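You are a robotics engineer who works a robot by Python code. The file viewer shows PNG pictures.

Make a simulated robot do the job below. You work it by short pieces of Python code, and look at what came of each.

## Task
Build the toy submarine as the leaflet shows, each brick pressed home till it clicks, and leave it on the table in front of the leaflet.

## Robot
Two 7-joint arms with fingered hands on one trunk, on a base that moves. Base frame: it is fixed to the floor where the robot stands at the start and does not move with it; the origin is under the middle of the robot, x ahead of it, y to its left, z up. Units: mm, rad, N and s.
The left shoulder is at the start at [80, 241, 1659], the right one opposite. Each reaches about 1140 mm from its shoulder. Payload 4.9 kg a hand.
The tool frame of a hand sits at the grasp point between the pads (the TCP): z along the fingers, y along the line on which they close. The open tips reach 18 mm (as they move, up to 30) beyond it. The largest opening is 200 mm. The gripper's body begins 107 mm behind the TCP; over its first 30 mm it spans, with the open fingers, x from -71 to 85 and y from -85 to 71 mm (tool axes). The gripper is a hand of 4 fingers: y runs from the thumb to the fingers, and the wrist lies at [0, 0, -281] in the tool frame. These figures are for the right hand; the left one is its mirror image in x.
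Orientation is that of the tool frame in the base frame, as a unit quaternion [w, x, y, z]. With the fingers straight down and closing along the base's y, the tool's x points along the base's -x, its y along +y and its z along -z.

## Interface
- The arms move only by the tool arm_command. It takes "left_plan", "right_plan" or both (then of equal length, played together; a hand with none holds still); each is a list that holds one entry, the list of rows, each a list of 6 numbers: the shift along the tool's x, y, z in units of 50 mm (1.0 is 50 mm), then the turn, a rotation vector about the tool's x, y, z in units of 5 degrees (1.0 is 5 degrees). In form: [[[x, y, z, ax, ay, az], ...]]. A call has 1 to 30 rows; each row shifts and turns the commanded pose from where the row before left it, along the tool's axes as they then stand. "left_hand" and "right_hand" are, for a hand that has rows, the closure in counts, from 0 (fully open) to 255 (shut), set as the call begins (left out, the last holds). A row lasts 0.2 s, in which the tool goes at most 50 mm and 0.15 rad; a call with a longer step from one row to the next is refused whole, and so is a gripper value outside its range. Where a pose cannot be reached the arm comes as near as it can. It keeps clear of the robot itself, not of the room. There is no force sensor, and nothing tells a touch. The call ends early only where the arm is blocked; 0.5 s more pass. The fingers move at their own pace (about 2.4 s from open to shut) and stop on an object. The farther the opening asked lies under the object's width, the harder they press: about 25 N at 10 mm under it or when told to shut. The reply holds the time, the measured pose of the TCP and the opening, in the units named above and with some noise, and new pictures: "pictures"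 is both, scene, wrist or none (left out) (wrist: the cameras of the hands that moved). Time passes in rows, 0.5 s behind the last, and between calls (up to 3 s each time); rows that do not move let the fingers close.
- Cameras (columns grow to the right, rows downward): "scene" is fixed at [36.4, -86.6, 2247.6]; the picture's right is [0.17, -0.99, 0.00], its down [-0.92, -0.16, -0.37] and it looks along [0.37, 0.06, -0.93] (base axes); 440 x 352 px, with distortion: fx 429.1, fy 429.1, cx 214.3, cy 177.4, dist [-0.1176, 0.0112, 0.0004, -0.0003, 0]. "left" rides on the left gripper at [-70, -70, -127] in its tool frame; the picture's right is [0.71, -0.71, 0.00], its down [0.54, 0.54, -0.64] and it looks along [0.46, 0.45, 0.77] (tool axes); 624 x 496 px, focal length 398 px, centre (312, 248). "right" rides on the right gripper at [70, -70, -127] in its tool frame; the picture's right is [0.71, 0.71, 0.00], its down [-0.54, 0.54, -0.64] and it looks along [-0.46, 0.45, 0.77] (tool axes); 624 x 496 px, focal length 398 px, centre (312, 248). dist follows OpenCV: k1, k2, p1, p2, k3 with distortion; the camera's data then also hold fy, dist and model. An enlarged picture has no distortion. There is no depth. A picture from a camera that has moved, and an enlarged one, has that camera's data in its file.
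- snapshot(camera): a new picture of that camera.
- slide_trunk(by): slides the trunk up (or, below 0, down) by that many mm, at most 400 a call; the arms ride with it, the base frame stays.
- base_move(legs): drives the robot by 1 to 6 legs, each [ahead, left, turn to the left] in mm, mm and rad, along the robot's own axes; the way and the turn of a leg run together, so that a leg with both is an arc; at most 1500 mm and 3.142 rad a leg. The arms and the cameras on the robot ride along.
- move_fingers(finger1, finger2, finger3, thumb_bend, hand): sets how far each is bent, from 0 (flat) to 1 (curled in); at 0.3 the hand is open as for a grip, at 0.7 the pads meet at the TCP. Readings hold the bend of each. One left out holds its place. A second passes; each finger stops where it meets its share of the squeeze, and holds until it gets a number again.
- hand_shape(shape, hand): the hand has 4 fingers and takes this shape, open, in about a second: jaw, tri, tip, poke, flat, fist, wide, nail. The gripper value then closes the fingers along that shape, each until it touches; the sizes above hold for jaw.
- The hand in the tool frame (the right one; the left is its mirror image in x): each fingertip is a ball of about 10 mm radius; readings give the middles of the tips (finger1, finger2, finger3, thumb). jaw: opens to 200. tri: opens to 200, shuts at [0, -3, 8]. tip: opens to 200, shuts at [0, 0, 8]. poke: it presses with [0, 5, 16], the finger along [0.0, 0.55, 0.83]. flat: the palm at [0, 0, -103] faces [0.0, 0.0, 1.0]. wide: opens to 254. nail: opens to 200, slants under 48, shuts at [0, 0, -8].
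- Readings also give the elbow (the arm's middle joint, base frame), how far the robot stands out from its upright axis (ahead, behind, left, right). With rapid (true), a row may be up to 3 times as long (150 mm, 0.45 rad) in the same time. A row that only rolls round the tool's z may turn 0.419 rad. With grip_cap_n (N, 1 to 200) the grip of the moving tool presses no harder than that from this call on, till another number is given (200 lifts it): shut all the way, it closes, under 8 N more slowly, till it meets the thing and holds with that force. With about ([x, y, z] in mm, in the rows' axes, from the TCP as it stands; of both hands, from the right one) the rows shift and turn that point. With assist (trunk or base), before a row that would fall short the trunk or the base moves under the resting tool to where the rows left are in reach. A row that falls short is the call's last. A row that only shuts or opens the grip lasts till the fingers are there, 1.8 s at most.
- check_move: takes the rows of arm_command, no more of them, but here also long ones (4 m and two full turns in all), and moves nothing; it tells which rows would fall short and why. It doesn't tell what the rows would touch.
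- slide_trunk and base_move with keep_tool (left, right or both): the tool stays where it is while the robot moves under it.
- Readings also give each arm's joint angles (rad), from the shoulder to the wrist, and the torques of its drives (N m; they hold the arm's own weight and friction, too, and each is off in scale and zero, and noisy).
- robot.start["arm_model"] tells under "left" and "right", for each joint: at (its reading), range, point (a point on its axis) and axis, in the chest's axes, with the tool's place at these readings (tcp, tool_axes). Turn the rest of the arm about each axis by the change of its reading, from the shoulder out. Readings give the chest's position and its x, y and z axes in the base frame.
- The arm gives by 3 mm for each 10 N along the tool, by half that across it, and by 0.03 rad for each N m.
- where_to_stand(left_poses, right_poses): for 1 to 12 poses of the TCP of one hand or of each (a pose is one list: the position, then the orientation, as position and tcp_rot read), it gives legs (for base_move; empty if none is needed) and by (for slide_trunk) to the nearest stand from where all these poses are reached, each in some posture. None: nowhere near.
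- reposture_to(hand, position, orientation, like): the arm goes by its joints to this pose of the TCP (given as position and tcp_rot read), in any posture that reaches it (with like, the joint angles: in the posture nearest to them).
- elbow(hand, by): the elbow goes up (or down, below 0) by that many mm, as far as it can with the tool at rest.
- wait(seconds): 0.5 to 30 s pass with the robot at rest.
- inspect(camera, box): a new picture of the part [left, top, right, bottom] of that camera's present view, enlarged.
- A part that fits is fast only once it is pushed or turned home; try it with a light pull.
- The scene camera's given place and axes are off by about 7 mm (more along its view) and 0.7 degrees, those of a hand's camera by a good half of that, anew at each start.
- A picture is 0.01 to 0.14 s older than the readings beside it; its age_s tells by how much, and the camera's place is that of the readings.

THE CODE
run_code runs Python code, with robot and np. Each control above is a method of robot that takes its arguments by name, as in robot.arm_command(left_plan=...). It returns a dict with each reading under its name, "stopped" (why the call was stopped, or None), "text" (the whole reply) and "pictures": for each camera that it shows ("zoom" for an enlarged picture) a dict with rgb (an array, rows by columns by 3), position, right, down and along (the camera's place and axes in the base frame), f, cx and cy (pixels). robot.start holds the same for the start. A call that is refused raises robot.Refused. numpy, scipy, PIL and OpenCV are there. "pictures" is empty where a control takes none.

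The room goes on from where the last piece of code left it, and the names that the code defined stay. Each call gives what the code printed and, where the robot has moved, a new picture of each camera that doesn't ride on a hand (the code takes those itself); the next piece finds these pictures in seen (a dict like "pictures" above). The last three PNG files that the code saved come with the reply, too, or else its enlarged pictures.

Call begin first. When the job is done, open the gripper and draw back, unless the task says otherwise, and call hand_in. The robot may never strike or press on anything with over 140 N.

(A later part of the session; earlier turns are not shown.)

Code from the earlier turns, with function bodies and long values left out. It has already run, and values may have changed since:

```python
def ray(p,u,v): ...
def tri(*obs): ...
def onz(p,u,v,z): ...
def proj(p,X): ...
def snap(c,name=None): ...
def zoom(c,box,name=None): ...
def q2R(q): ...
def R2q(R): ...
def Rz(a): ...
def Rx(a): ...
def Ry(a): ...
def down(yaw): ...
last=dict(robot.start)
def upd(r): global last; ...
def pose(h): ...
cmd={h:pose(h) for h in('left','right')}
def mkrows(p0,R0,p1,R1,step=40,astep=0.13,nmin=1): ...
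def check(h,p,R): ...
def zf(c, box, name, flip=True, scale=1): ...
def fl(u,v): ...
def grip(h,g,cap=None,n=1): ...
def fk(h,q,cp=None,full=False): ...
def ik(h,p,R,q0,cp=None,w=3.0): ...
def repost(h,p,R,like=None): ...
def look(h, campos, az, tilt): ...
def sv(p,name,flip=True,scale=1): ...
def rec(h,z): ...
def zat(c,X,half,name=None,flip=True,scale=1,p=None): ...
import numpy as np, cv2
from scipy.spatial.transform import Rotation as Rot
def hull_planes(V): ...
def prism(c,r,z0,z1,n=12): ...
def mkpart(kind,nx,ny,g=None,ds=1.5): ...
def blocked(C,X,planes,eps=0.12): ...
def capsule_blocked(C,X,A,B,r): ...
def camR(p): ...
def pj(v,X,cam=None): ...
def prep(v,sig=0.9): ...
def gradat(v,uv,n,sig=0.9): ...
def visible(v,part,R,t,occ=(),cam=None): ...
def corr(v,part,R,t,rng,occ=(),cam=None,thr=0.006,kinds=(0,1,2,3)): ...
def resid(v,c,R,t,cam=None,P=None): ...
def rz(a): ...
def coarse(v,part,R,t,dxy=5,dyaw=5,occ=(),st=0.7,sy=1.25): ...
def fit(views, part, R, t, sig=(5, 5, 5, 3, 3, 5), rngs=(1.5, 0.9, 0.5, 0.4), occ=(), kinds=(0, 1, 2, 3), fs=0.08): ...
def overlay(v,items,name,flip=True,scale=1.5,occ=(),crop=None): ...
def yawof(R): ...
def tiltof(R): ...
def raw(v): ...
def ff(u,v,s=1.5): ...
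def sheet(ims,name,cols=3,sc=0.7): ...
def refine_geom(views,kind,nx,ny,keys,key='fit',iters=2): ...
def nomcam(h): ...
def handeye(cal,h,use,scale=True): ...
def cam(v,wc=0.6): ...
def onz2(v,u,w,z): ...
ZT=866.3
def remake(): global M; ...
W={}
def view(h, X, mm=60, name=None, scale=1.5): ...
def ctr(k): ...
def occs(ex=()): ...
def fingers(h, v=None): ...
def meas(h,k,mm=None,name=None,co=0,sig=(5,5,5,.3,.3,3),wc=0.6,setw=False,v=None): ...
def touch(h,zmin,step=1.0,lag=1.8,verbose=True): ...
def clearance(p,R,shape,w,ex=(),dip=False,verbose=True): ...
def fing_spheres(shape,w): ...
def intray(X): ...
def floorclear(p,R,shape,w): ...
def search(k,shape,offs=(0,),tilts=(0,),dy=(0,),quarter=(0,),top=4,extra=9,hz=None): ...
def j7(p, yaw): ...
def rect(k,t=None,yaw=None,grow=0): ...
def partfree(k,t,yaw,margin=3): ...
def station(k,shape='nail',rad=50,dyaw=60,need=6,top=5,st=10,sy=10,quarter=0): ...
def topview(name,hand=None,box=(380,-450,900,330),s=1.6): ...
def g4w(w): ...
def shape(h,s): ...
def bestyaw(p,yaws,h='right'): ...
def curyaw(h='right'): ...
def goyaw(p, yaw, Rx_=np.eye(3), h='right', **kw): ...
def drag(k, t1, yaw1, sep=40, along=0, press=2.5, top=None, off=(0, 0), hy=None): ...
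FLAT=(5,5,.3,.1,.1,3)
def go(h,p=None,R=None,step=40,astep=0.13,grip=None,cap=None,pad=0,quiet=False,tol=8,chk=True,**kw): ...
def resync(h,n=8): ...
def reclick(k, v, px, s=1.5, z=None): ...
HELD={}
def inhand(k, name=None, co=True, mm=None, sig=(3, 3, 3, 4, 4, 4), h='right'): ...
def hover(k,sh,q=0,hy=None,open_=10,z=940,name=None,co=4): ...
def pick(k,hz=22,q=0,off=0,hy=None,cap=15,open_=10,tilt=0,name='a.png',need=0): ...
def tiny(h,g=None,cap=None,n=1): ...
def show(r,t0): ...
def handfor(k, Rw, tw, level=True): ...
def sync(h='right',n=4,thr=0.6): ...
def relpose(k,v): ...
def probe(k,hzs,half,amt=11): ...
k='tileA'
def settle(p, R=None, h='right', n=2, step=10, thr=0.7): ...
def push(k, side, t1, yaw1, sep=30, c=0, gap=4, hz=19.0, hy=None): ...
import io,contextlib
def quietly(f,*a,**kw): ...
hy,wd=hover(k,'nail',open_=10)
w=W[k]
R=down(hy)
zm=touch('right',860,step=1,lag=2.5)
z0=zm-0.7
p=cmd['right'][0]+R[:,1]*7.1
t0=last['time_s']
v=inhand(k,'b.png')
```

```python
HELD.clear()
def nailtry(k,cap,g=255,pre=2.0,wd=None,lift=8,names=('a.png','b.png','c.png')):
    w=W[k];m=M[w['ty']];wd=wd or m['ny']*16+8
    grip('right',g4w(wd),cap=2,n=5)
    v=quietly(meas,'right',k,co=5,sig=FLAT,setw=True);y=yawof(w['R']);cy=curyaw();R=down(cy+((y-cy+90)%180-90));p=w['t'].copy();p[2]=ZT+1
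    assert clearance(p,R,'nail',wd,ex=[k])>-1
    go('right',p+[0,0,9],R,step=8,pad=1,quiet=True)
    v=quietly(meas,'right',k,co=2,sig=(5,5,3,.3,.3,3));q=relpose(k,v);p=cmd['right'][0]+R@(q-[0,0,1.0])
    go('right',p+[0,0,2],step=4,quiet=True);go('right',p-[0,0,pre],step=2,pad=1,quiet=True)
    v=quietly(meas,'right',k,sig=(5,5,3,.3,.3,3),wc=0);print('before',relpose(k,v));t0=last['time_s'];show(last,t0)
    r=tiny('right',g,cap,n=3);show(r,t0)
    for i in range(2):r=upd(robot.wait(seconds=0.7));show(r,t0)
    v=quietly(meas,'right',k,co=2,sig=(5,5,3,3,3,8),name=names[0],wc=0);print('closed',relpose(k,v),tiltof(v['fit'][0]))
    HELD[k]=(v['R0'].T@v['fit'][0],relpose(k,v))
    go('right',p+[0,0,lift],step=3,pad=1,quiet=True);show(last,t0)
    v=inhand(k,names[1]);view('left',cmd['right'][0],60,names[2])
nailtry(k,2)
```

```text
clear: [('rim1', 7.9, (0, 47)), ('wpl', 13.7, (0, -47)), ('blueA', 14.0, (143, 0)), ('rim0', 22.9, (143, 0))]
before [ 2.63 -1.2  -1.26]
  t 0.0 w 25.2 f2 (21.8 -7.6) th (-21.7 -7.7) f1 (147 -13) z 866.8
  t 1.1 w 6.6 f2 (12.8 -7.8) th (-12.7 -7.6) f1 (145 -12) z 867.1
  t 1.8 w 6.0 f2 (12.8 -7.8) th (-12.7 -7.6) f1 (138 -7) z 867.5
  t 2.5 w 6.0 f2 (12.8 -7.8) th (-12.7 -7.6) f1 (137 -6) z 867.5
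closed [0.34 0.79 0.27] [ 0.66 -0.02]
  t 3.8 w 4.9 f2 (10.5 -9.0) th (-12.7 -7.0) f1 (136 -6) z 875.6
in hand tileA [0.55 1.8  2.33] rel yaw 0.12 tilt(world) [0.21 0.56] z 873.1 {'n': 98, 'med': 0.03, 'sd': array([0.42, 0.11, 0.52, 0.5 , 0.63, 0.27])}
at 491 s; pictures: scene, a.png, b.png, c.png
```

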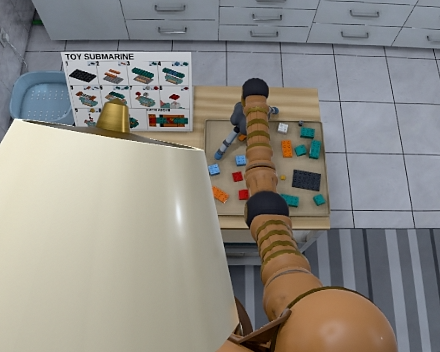

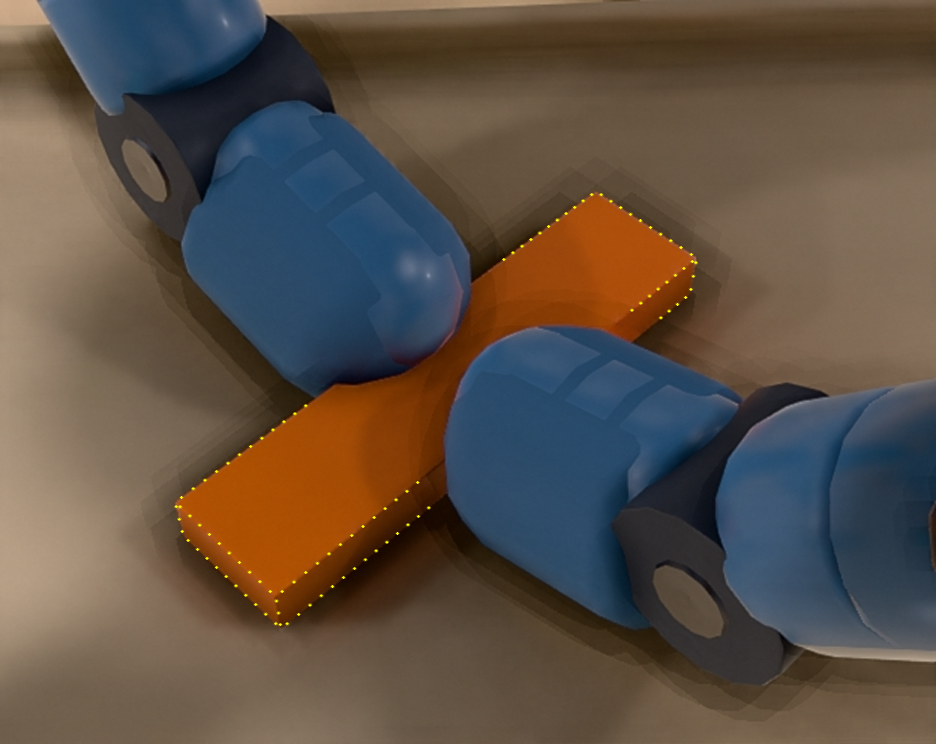

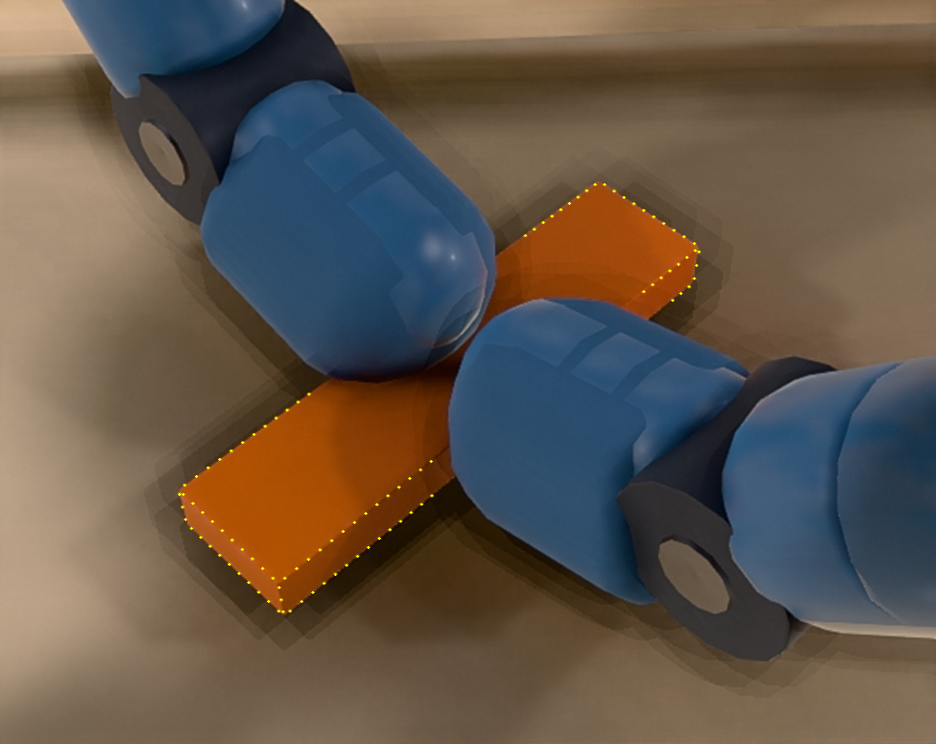

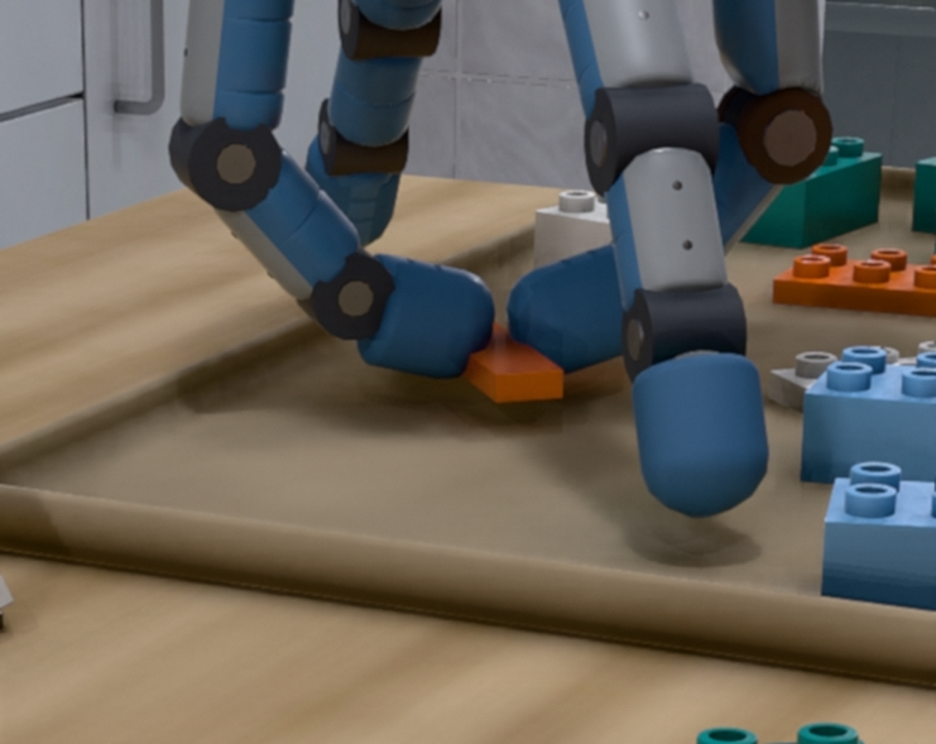

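```python
r=upd(robot.wait(seconds=3));show(r,t0);v=inhand(k,co=False)
p=cmd['right'][0];go('right',p+[0,0,45],step=8,pad=1);show(last,t0);v=inhand(k,'a.png',co=False)
```

```text
t 17.4 w 0.0 f2 (9.5 -7.1) th (-7.8 -6.6) f1 (139 -7) z 875.6
in hand tileA [0.65 4.67 4.58] rel yaw 2.51 tilt(world) [1.19 0.25] z 870.8 {'n': 91, 'med': 0.03, 'sd': array([0.44, 0.12, 0.56, 0.55, 0.64, 0.26])}
right at [740.  -89.  922.5] err [ 1.  -1.1  2.3] rot err [0.   0.   0.11] w 0.0
  t 19.8 w 0.0 f2 (9.5 -7.1) th (-7.8 -6.6) f1 (138 -6) z 922.5
in hand tileA [0.08 5.36 5.6 ] rel yaw 2.33 tilt(world) [ 1.03 -0.63] z 915.0 {'n': 91, 'med': 0.033, 'sd': array([0.42, 0.12, 0.53, 0.55, 0.64, 0.27])}
at 496 s; pictures: scene, a.png
```

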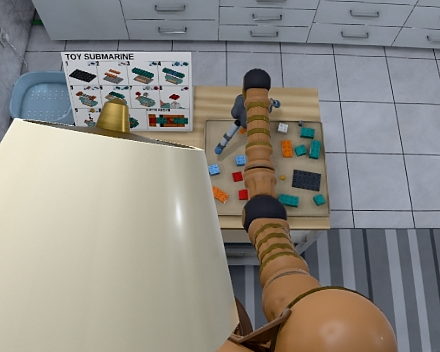

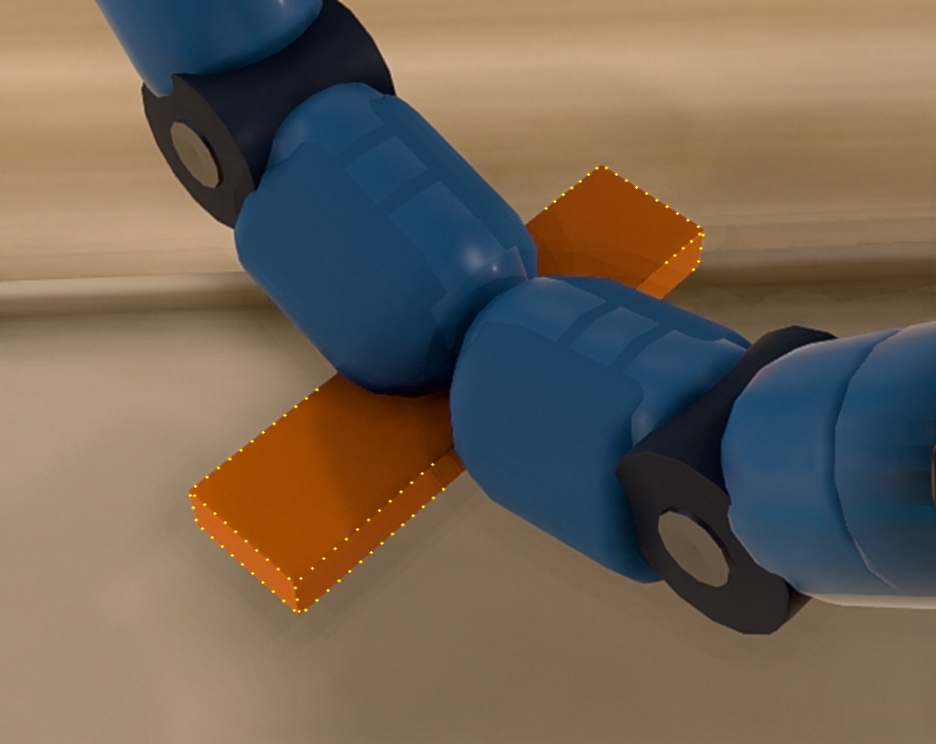

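```python
p=cmd['right'][0];go('right',[p[0]-3,p[1]-4,871.5],step=25,pad=1);show(last,t0);v=inhand(k,'a.png',co=False)
z=view('left',cmd['right'][0],45,'c.png')
```

```text
right at [736.2 -92.5 871.5] err [ 0.2 -0.6  0. ] rot err [0.   0.   0.11] w 0.0
  t 20.7 w 0.0 f2 (8.0 -8.0) th (-6.6 -8.6) f1 (138 -6) z 871.5
in hand tileA [-0.05  5.63  4.88] rel yaw 2.65 tilt(world) [ 2.4  -2.44] z 866.6 {'n': 72, 'med': 0.1, 'sd': array([0.8 , 0.17, 1.06, 1.09, 1.03, 0.45])}
at 497 s; pictures: scene, a.png, c.png
```

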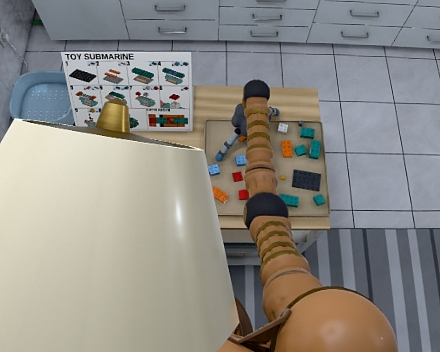

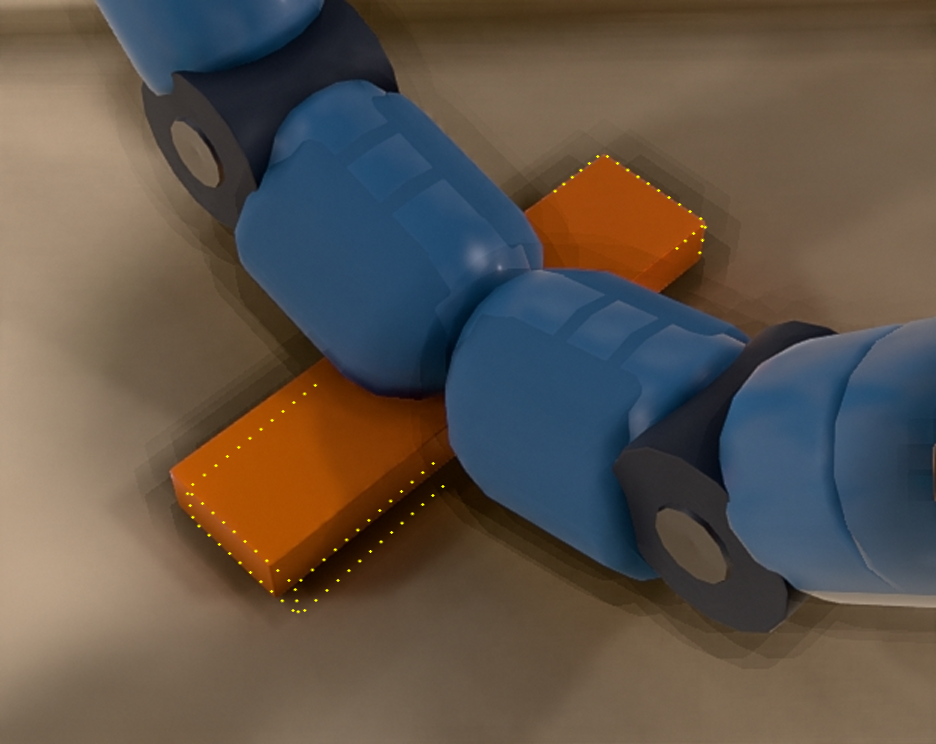

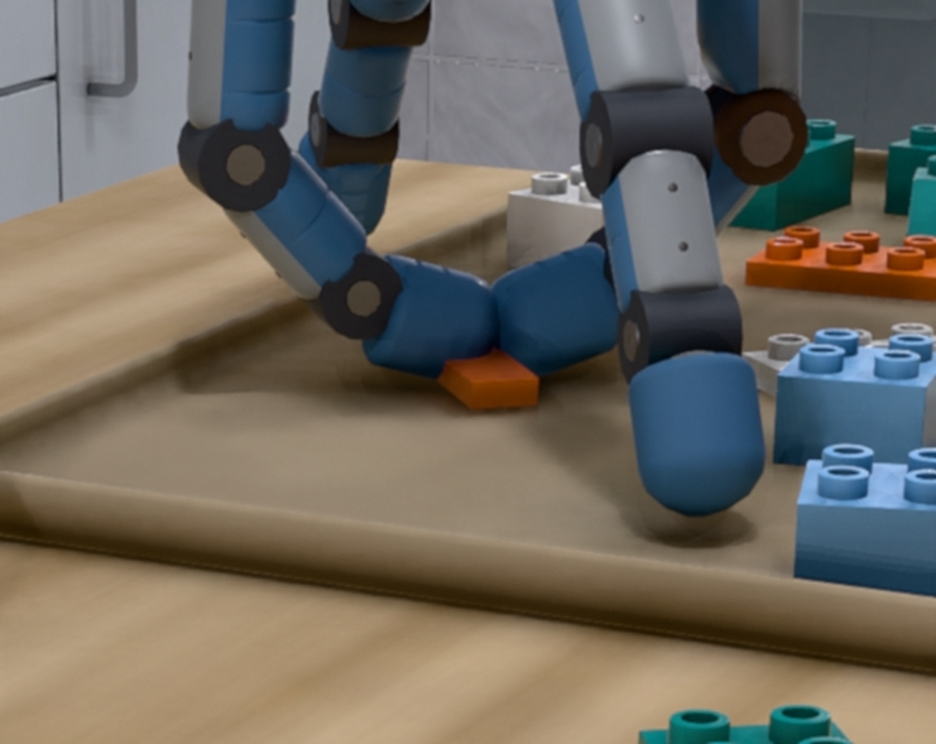

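```python
HELD.clear()
r=tiny('right',g4w(26),2,n=6);show(r,t0)
p=cmd['right'][0];go('right',p+[0,0,15],step=5,quiet=True)
W[k]['t']=np.r_[(p+cmd['right'][1]@[0,5,0])[:2],ZT]
v=meas('right',k,co=7,sig=(5,5,3,1,1,5),name='a.png')
```

```text
t 22.9 w 25.7 f2 (23.7 -7.9) th (-22.9 -8.0) f1 (146 -13) z 871.5
tileA [745.87 -84.76 866.76] yaw -38.14 tilt [ 0.03 -0.07] 53 0.042 [1.11 0.43 1.56]
at 500 s; pictures: scene, a.png
```

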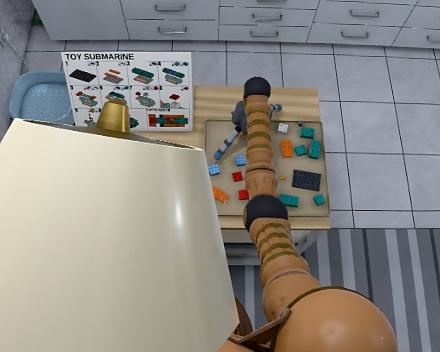

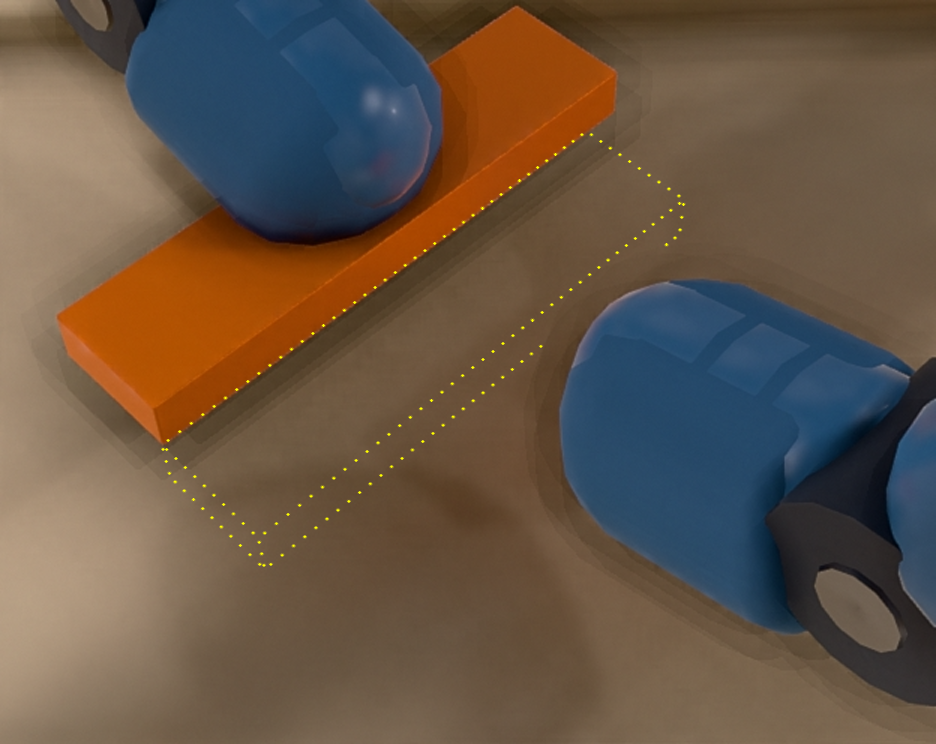

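```python
R=cmd['right'][1];HELD[k]=(R.T@W[k]['R'],np.array([0,21,5.]))
v=inhand(k,'a.png',sig=(4,4,4,10,10,5))
z=view('left',cmd['right'][0],45,'c.png')
r=upd(robot.wait(seconds=4));v=inhand(k,co=False)
```

```text
in hand tileA [-0.17 21.25  4.81] rel yaw -0.39 tilt(world) [ 0.63 -1.07] z 882.2 {'n': 136, 'med': 0.045, 'sd': array([0.47, 0.16, 0.55, 0.43, 0.6 , 0.35])}
in hand tileA [-0.18 21.27  4.83] rel yaw -0.42 tilt(world) [ 0.59 -1.06] z 882.1 {'n': 136, 'med': 0.046, 'sd': array([0.47, 0.16, 0.55, 0.43, 0.59, 0.34])}
at 504 s; pictures: scene, a.png, c.png
```

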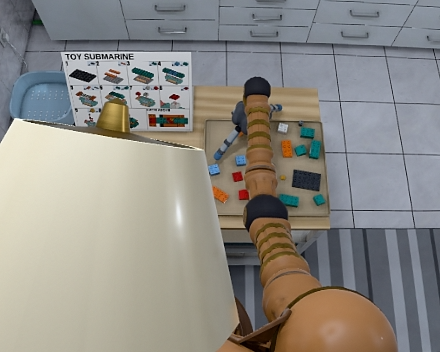

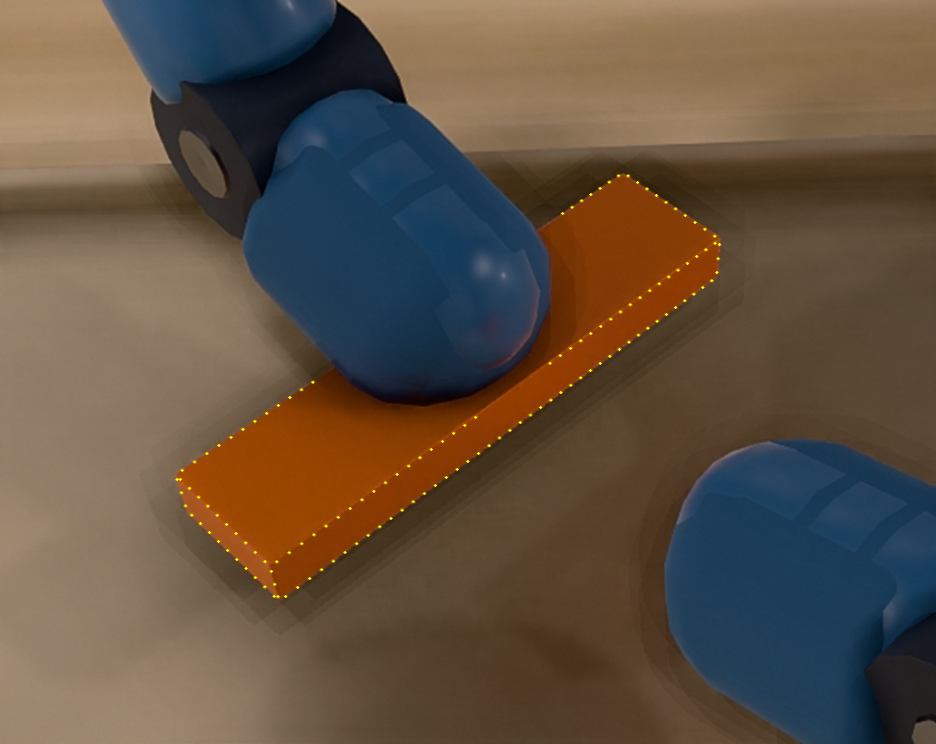

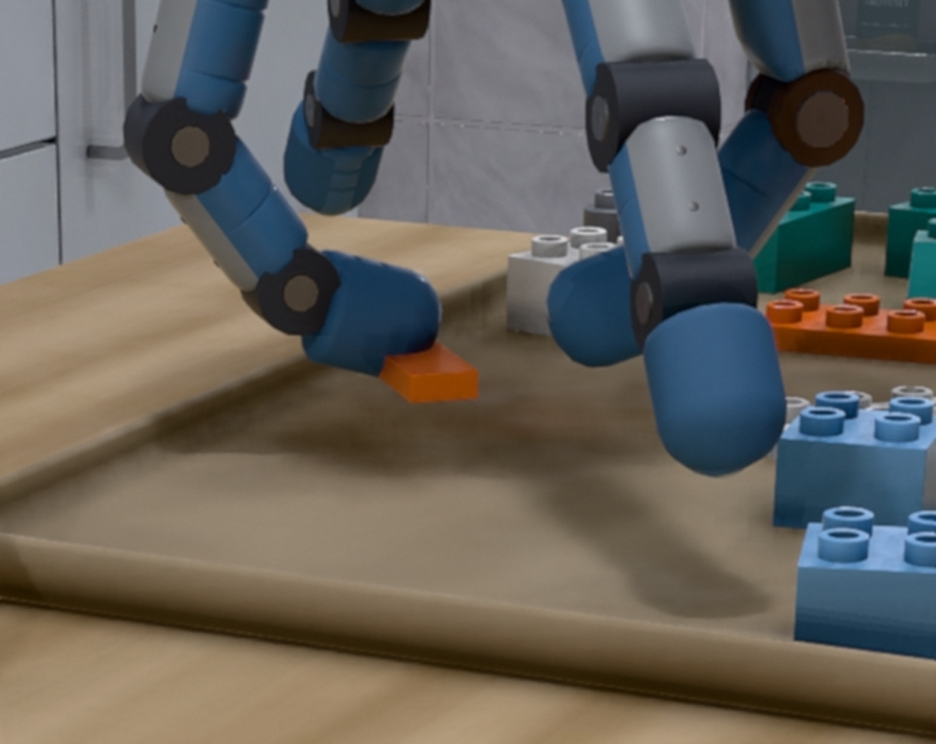

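```python
def slot(u,v,z,yaw=0): return rz(yaw),np.array([(u-3)*16.,(v-2)*16.,z])
SLOT={'base':slot(3,2,0)}
PLACED=['base']
def composite(keys):
    P=[];T=[];K=[];S=[]
    for k in keys:
        m=M[W[k]['ty']];R,t=SLOT[k];P.append(m['P']@R.T+t);T.append(m['T']@R.T);K.append(m['K'])
        for s in m['solids']:n=s[:,:3]@R.T;S.append(np.c_[n,s[:,3]-n@t])
    P,T,K=np.concatenate(P),np.concatenate(T),np.concatenate(K)
    ok=np.ones(len(P),bool)
    for s in S: ok&=~((P@s[:,:3].T+s[:,3]).max(1)<-0.15)
    return dict(kind='asm',P=P[ok],T=T[ok],K=K[ok],solids=S,h=0)
ASM=dict(R=W['base']['R'].copy(),t=W['base']['t'].copy(),m=composite(PLACED))
def setasm(R,t):
    ASM['R'],ASM['t']=R,t
    for k in PLACED:W[k]['R']=R@SLOT[k][0];W[k]['t']=t+R@SLOT[k][1]
def slotw(k): return ASM['R']@SLOT[k][0],ASM['t']+ASM['R']@SLOT[k][1]
def fitasm(v,co=0,extra=(),sig=(3,3,1,.15,.15,2),h='right',keepz=True):
    oc=fingers(v['h'],v)+list(extra)+(fingers('left') if v['h']=='right' else fingers('right'));R,t=ASM['R'],ASM['t']
    if co:R,t=coarse(v,ASM['m'],R,t,co,co*0.6,oc)
    R,t,info=fit([v],ASM['m'],R,t,sig=sig,occ=oc,rngs=(1.5,1,.6,.4));v['afit']=(R,t);v['ainfo']=info
    if v['h']=='right':setasm(rz(yawof(R)),np.r_[t[:2],ASM['t'][2]])
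    return R,t,info
def both(k,name=None,co=0,cop=0,mm=None,wc=0.5,hsig=(2,2,2,3,3,3),asig=(3,3,1.5,.15,.15,2),verbose=True):
    # held part and assembly in one picture; returns the part's error from its slot, in the assembly's axes
    m=M[W[k]['ty']];Rh,th=HELD[k];p,R=cmd['right'];X=p+R@(th+Rh@[0,0,m['h']/2]);mm=mm or 62
    v=cam(view('right',(X*2+slotw(k)[1])/3,mm),wc);P0,R0=v['P0'],v['R0'];Rw,tw=R0@Rh,P0+R0@th;rnd=m['kind'] in('round','rplate');hs=list(hsig)
    if rnd:hs[5]=.01
    oc=fingers('right',v)
    if cop:Rw,tw=coarse(v,m,Rw,tw,cop,0 if rnd else 2.5,oc)
    Rw,tw,i1=fit([v],m,Rw,tw,sig=hs,occ=oc,rngs=(1.5,1,.6,.4));HELD[k]=(R0.T@Rw,R0.T@(tw-P0));v['fit']=(Rw,tw)
    Ra,ta,i2=fitasm(v,co,[('p',m,Rw,tw)],asig)
    Rs,ts=Ra@SLOT[k][0],ta+Ra@SLOT[k][1];e=Ra.T@(tw-ts);Rr=Ra.T@Rw@SLOT[k][0].T;ey=yawof(Rr);tl=tiltof(Rr)
    if m['kind']!='slope':ey=(ey+90)%180-90
    if m['kind']!='slope' and m['nx']==m['ny']:ey=(ey+45)%90-45
    if rnd:ey=0
    if verbose:print('z %.1f/%.1f'%(p[2],pose('right')[0][2]),'e',e,'yaw %.2f'%ey,'tilt',tl,'| hand',HELD[k][1],i1['n'],i1['med'],'| asm',ta,'%.2f'%yawof(Ra),tiltof(Ra),i2['n'],i2['med'])
    if name:overlay(v,[(m,Rw,tw),(ASM['m'],Ra,ta)],name,occ=oc+[('p',m,Rw,tw)])
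    v['e']=e;v['ey']=ey;v['tl']=tl;return v
def nudge(k,v,dz=None,gain=1.0,level=False,step=5):
    # move the hand so that the part's error becomes (0,0,dz)
    e=v['e'].copy();e[:2]*=gain;e[2]=0 if dz is None else e[2]-dz;p,R=cmd['right'];c=p+R@HELD[k][1]
    dR=rz(-v['ey']*gain)
    if level:dR=dR@Rot.from_rotvec(-np.radians(ASM['R']@np.r_[v['tl'],0])).as_matrix()
    go('right',c-ASM['R']@e+dR@(p-c),dR@R,step=step,pad=1,quiet=True)
def carry(k,dz=20,zc=None,flip=None,level=False):
    m=M[W[k]['ty']];Rs,ts=slotw(k);Rh,th=HELD[k];cy=curyaw();rel=yawof(cmd['right'][1]@Rh)-cy
    opts=[0] if m['kind']=='slope' else ([0,180] if m['nx']!=m['ny'] else [0,90,180,270])
    hy=flip if flip is not None else bestyaw(ts,[yawof(Rs)+o-rel for o in opts if (abs((o-rel+90)%180-90)<45 or m['nx']!=m['ny'] or m['kind']=='slope')])
    R=down(hy);p=ts+[0,0,dz]-R@th;p0=cmd['right'][0];zc=zc or max(p[2],945)
    go('right',[p0[0],p0[1],max(zc,p0[2])],step=15,quiet=True);goyaw([p[0],p[1],zc],hy,quiet=True,step=30,astep=0.1)
    clearance(ts-R@th,R,last['right_shape'],m['ny']*16+10,ex=[k]+PLACED,dip=True);settle(p,R)
SLOT['tileA']=slot(3,0.5,6.4)
print(slotw('tileA'))
carry('tileA',18)
v=both('tileA','a.png',co=4)
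```

```text
(array([[-0.01, -1.  ,  0.  ],
       [ 1.  , -0.01,  0.  ],
       [ 0.  ,  0.  ,  1.  ]]), array([ 634.66, -318.28,  872.56]))
  clear: [('wpl', -6.3, (128, 0)), ('tileB', 5.5, (128, 0)), ('t24b', 18.3, (0, 58)), ('t24c', 21.8, (0, -58))]
z 895.4/895.1 e [ 0.06 -0.78 18.06] yaw -0.27 tilt [-0.11  0.46] | hand [ 0.09 20.74  4.21] 136 0.026 | asm [ 609.4  -318.42  866.74] 90.69 [0.   0.01] 462 0.047
at 510 s; pictures: scene, a.png
```

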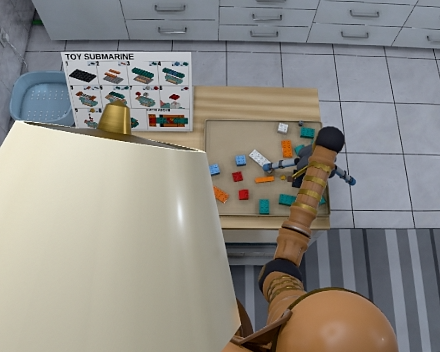

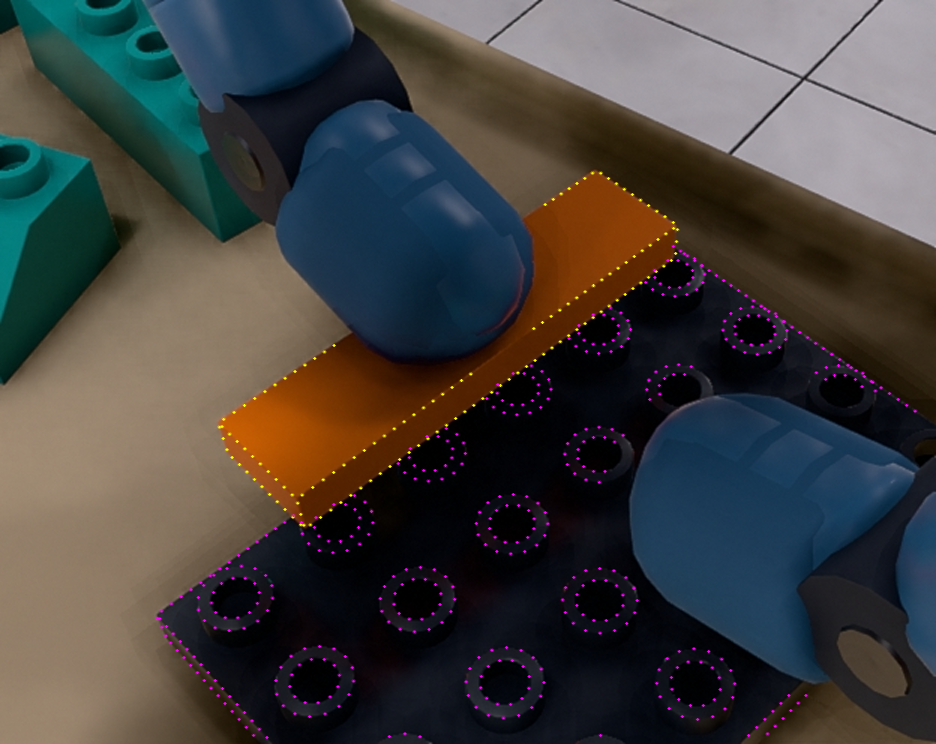

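```python
k='tileA'
nudge(k,v,6.5);v=both(k);nudge(k,v,5.5);v=both(k)
for i in range(5):
    nudge(k,v,v['e'][2]-1.2,gain=0.7 if i<2 else 0);v=both(k,'a.png')
print(last['right_joint torques'])
z=view('left',ASM['t']+[0,0,10],60,'c.png')
```

```text
z 883.8/882.9 e [0.28 0.71 6.3 ] yaw 0.02 tilt [0.09 0.15] | hand [ 0.29 20.53  3.86] 137 0.027 | asm [ 609.39 -318.64  867.12] 90.79 [-0.02 -0.  ] 442 0.043
z 883.0/882.0 e [-0.79  1.11  5.28] yaw 0.02 tilt [0.08 0.09] | hand [ 0.32 20.46  3.81] 137 0.023 | asm [ 609.58 -318.44  867.01] 90.78 [-0.01 -0.02] 457 0.044
z 881.8/881.2 e [ 0.17 -1.15  4.59] yaw -0.06 tilt [-0.88  0.08] | hand [ 0.65 20.63  3.85] 137 0.019 | asm [ 609.15 -317.77  866.56] 90.84 [-0.06 -0.03] 379 0.135
z 880.6/879.5 e [-0.23 -0.59  4.78] yaw -0.37 tilt [0.74 0.04] | hand [ 0.69 20.75  3.25] 135 0.023 | asm [ 608.83 -318.08  865.93] 91.19 [-0.03 -0.02] 370 0.183
z 879.4/879.0 e [0.09 0.37 3.56] yaw -0.05 tilt [1.99 0.11] | hand [ 1.   20.67  2.79] 134 0.017 | asm [ 609.59 -318.    866.62] 90.91 [-0.02  0.02] 457 0.048
z 878.2/877.6 e [0.13 0.37 3.44] yaw -0.01 tilt [-0.05  0.07] | hand [ 1.14 20.06  1.92] 133 0.02 | asm [ 608.88 -317.88  866.63] 90.99 [ 0.02 -0.02] 458 0.046
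z 877.0/876.0 e [0.07 0.33 3.26] yaw -0.08 tilt [-0.48  0.16] | hand [ 1.19 19.35  1.43] 132 0.019 | asm [ 608.16 -317.68  865.95] 90.98 [-0.04  0.  ] 453 0.045
[0.38, 19.65, -1.05, 10.49, -0.12, -0.53, 0.05]
at 515 s; pictures: scene, a.png, c.png
```

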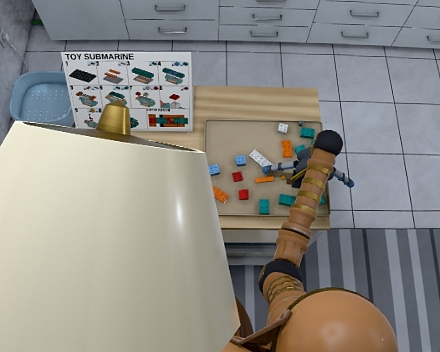

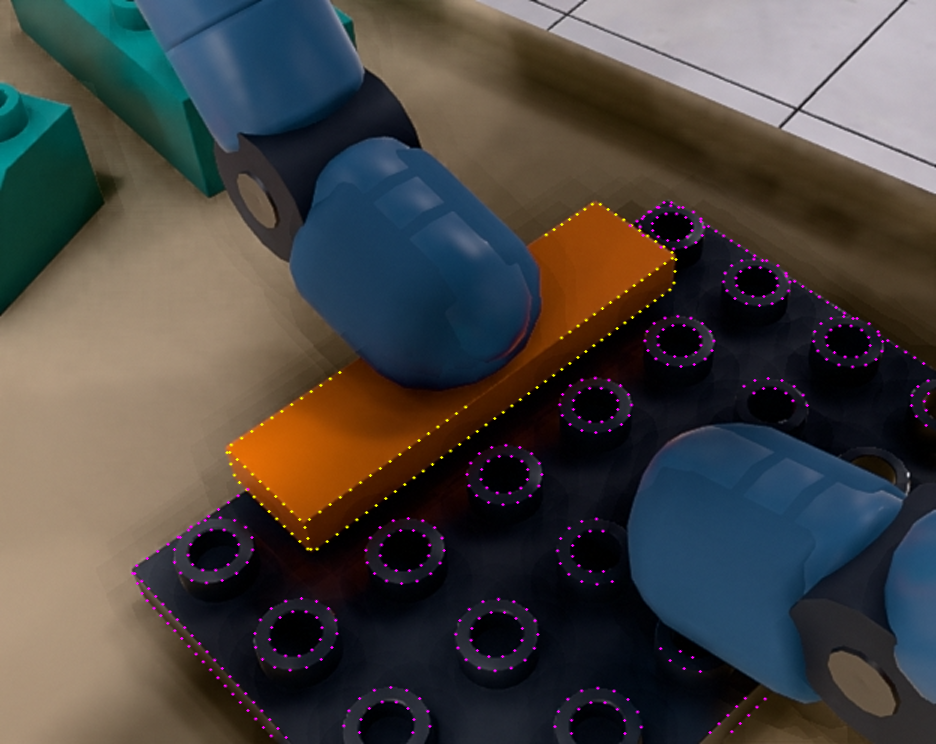

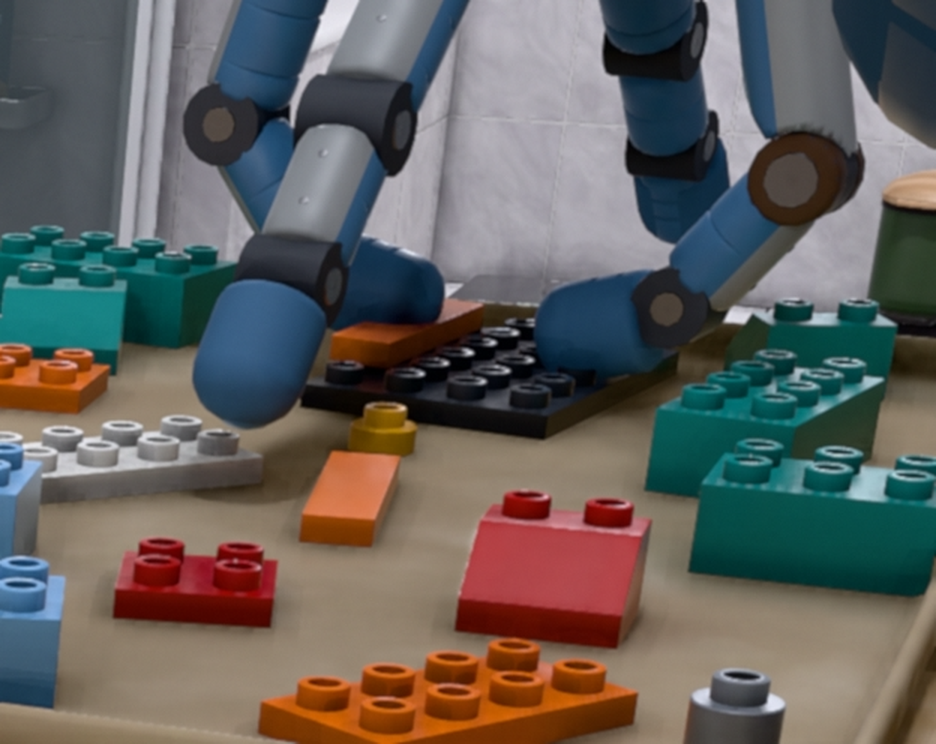

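```python
def rotabout(h,c_tool,Rt,**kw):
    p,R=cmd[h];c=p+R@c_tool;R2=R@Rt;go(h,c-R2@c_tool,R2,quiet=True,**kw)
R=cmd['right'][1];print('thumb dz for +5deg',(R@Rx(5)@[0,-44,0])[2])
s=5 if (R@Rx(5)@[0,-44,0])[2]>0 else -5
def keepw(k,v): HELD[k]=(cmd['right'][1].T@v['fit'][0],cmd['right'][1].T@(v['fit'][1]-cmd['right'][0]))
rotabout('right',np.array([0,21,-3.]),Rx(s),astep=0.03);keepw(k,v)
v=both(k,cop=1.4)
for i in range(5):
    go('right',cmd['right'][0]-[0,0,1.3],quiet=True,pad=1);HELD[k]=(HELD[k][0],HELD[k][1]-[0,0,0.5]);v=both(k,'a.png',cop=1.4);print('    ',last['right_joint torques'],last['right_fingertips'][1])
    if v['e'][2]<0.9:break
z=view('left',ASM['t']+[0,0,10],60,'c.png')
```

```text
thumb dz for +5deg 3.83485268089696
z 878.9/878.6 e [0.47 0.69 3.92] yaw 0.32 tilt [-0.01 -0.37] | hand [ 1.96 19.08  0.91] 134 0.027 | asm [ 607.77 -317.58  866.17] 91.01 [-0.   -0.01] 458 0.044
z 877.6/878.6 e [0.49 0.7  3.95] yaw 0.31 tilt [-0.06 -0.43] | hand [ 1.67 18.11  0.21] 134 0.025 | asm [ 607.42 -317.8   866.1 ] 90.95 [-0.05 -0.03] 449 0.046
     [0.43, 20.01, -1.16, 9.41, -0.11, -0.75, 0.05] [0.0, 20.3, -10.6]
z 876.3/878.1 e [0.56 0.78 3.99] yaw 0.35 tilt [ 1.18 -0.47] | hand [ 1.51 17.83 -0.32] 133 0.018 | asm [ 607.34 -317.87  865.76] 90.97 [-0.1  -0.03] 446 0.047
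     [0.03, 19.28, -1.66, 8.99, -0.07, -0.87, 0.03] [0.0, 20.3, -10.6]
z 875.0/876.9 e [0.47 0.74 3.57] yaw 0.21 tilt [ 4.4  -0.27] | hand [ 1.79 17.12 -0.78] 134 0.022 | asm [ 607.08 -317.67  865.3 ] 91.00 [-0.09 -0.02] 441 0.049
     [0.58, 18.53, -1.37, 8.17, -0.2, -0.92, 0.07] [-0.2, 19.9, -11.3]
z 873.7/876.9 e [0.53 0.87 3.37] yaw 0.31 tilt [4.99 0.36] | hand [ 1.56 16.41 -1.26] 134 0.025 | asm [ 606.37 -317.91  865.47] 91.06 [-0.06 -0.04] 443 0.043
     [0.22, 18.61, -1.15, 8.43, -0.17, -0.87, 0.11] [0.7, 19.7, -10.7]
z 872.4/875.9 e [0.46 0.83 1.97] yaw 0.17 tilt [ 5.05 -0.12] | hand [ 1.88 16.91 -0.88] 133 0.019 | asm [ 606.55 -317.3   865.01] 91.09 [-0.05 -0.03] 453 0.048
     [-0.52, 18.45, -1.93, 7.66, 0.01, -0.55, 0.07] [-0.3, 19.8, -11.0]
at 519 s; pictures: scene, a.png, c.png
```

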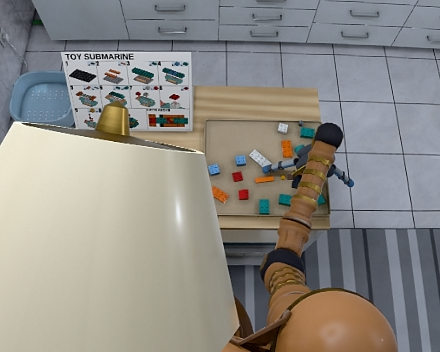

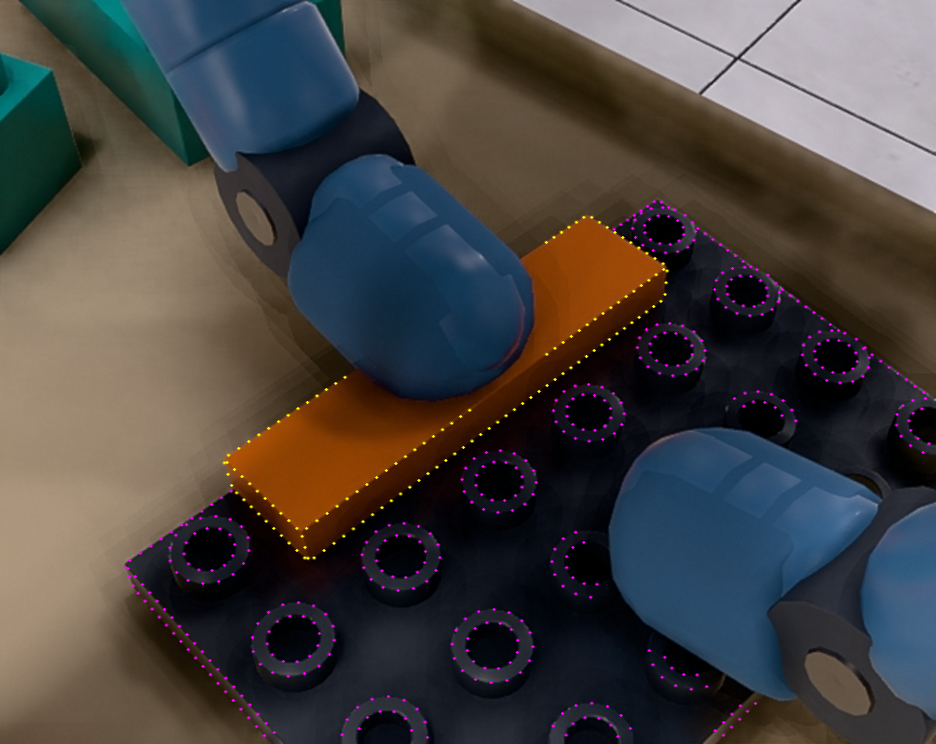

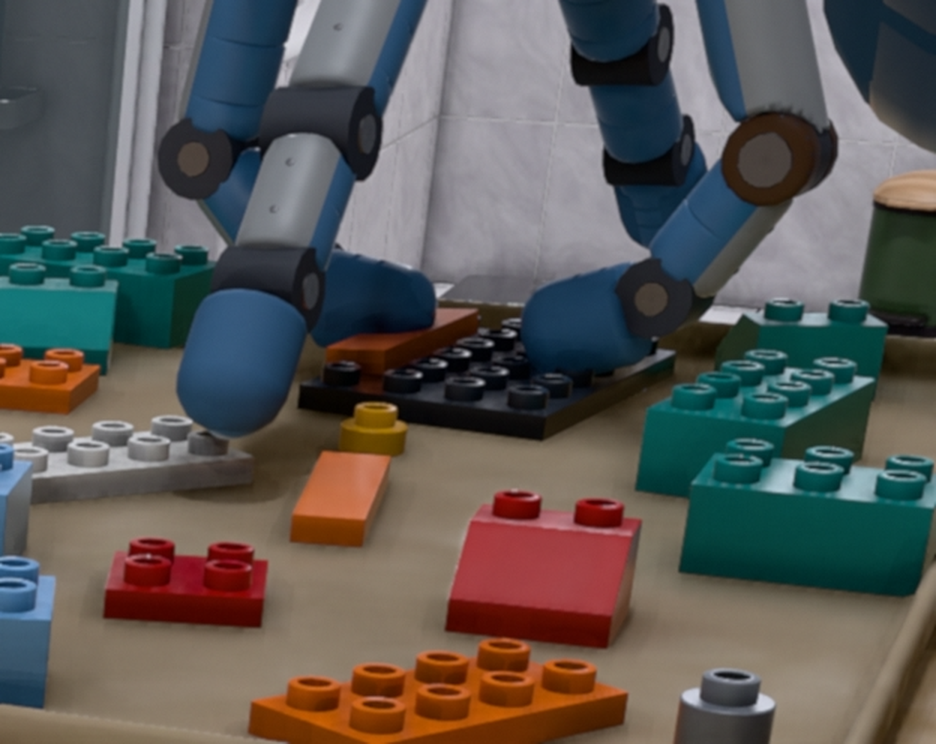

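```python
R=cmd['right'][1];sy=1.2 if (R@Ry(1.2)@[143,0,0])[2]>0 else -1.2
rotabout('right',np.array([0,18,-3.]),Rx(-2)@Ry(sy),astep=0.03);keepw(k,v)
v=both(k,cop=1.4)
for i in range(5):
    go('right',cmd['right'][0]-[0,0,1.3],quiet=True,pad=1);v=both(k,'a.png',cop=1.4);print('    ',last['right_joint torques'],last['right_fingertips'][1])
    if v['e'][2]<0.7:break
z=view('left',ASM['t']+[0,0,10],60,'c.png')
```

```text
z 871.7/874.8 e [0.54 0.95 2.08] yaw 0.35 tilt [ 3.71 -0.46] | hand [ 1.6  17.27 -0.63] 133 0.017 | asm [ 606.83 -318.28  864.68] 91.05 [ 0.01 -0.05] 457 0.043
z 870.4/873.8 e [0.34 0.67 1.66] yaw 0.15 tilt [ 3.38 -0.11] | hand [ 1.06 17.21 -1.34] 133 0.02 | asm [ 606.48 -317.81  864.64] 90.98 [-0.03 -0.06] 452 0.046
     [-0.16, 17.45, -1.35, 7.24, 0.02, 0.0, 0.06] [-0.1, 20.0, -10.8]
z 869.1/872.5 e [0.28 0.63 1.54] yaw 0.12 tilt [ 3.57 -0.04] | hand [ 1.15 16.61 -1.82] 136 0.016 | asm [ 606.19 -317.77  864.02] 90.96 [ 0.   -0.02] 443 0.042
     [0.39, 16.73, -0.91, 6.9, -0.12, -0.2, 0.0] [0.0, 19.9, -12.6]
z 867.8/872.2 e [0.31 0.68 1.54] yaw 0.13 tilt [ 4.24 -0.06] | hand [ 1.07 16.53 -2.19] 132 0.021 | asm [ 606.19 -317.81  863.61] 91.00 [ 0.04 -0.03] 440 0.048
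     [0.07, 15.19, -0.96, 5.57, 0.02, -0.29, 0.04] [0.0, 19.2, -12.1]
z 866.5/872.9 e [ 0.03  1.02 -0.56] yaw 0.52 tilt [ 4.31 -0.02] | hand [ 1.25 16.15 -2.68] 133 0.018 | asm [ 606.36 -317.68  865.62] 90.68 [0.07 0.04] 352 0.176
     [0.8, 14.24, -0.6, 5.07, -0.18, -0.17, 0.03] [0.0, 19.2, -12.4]
at 522 s; pictures: scene, a.png, c.png
```

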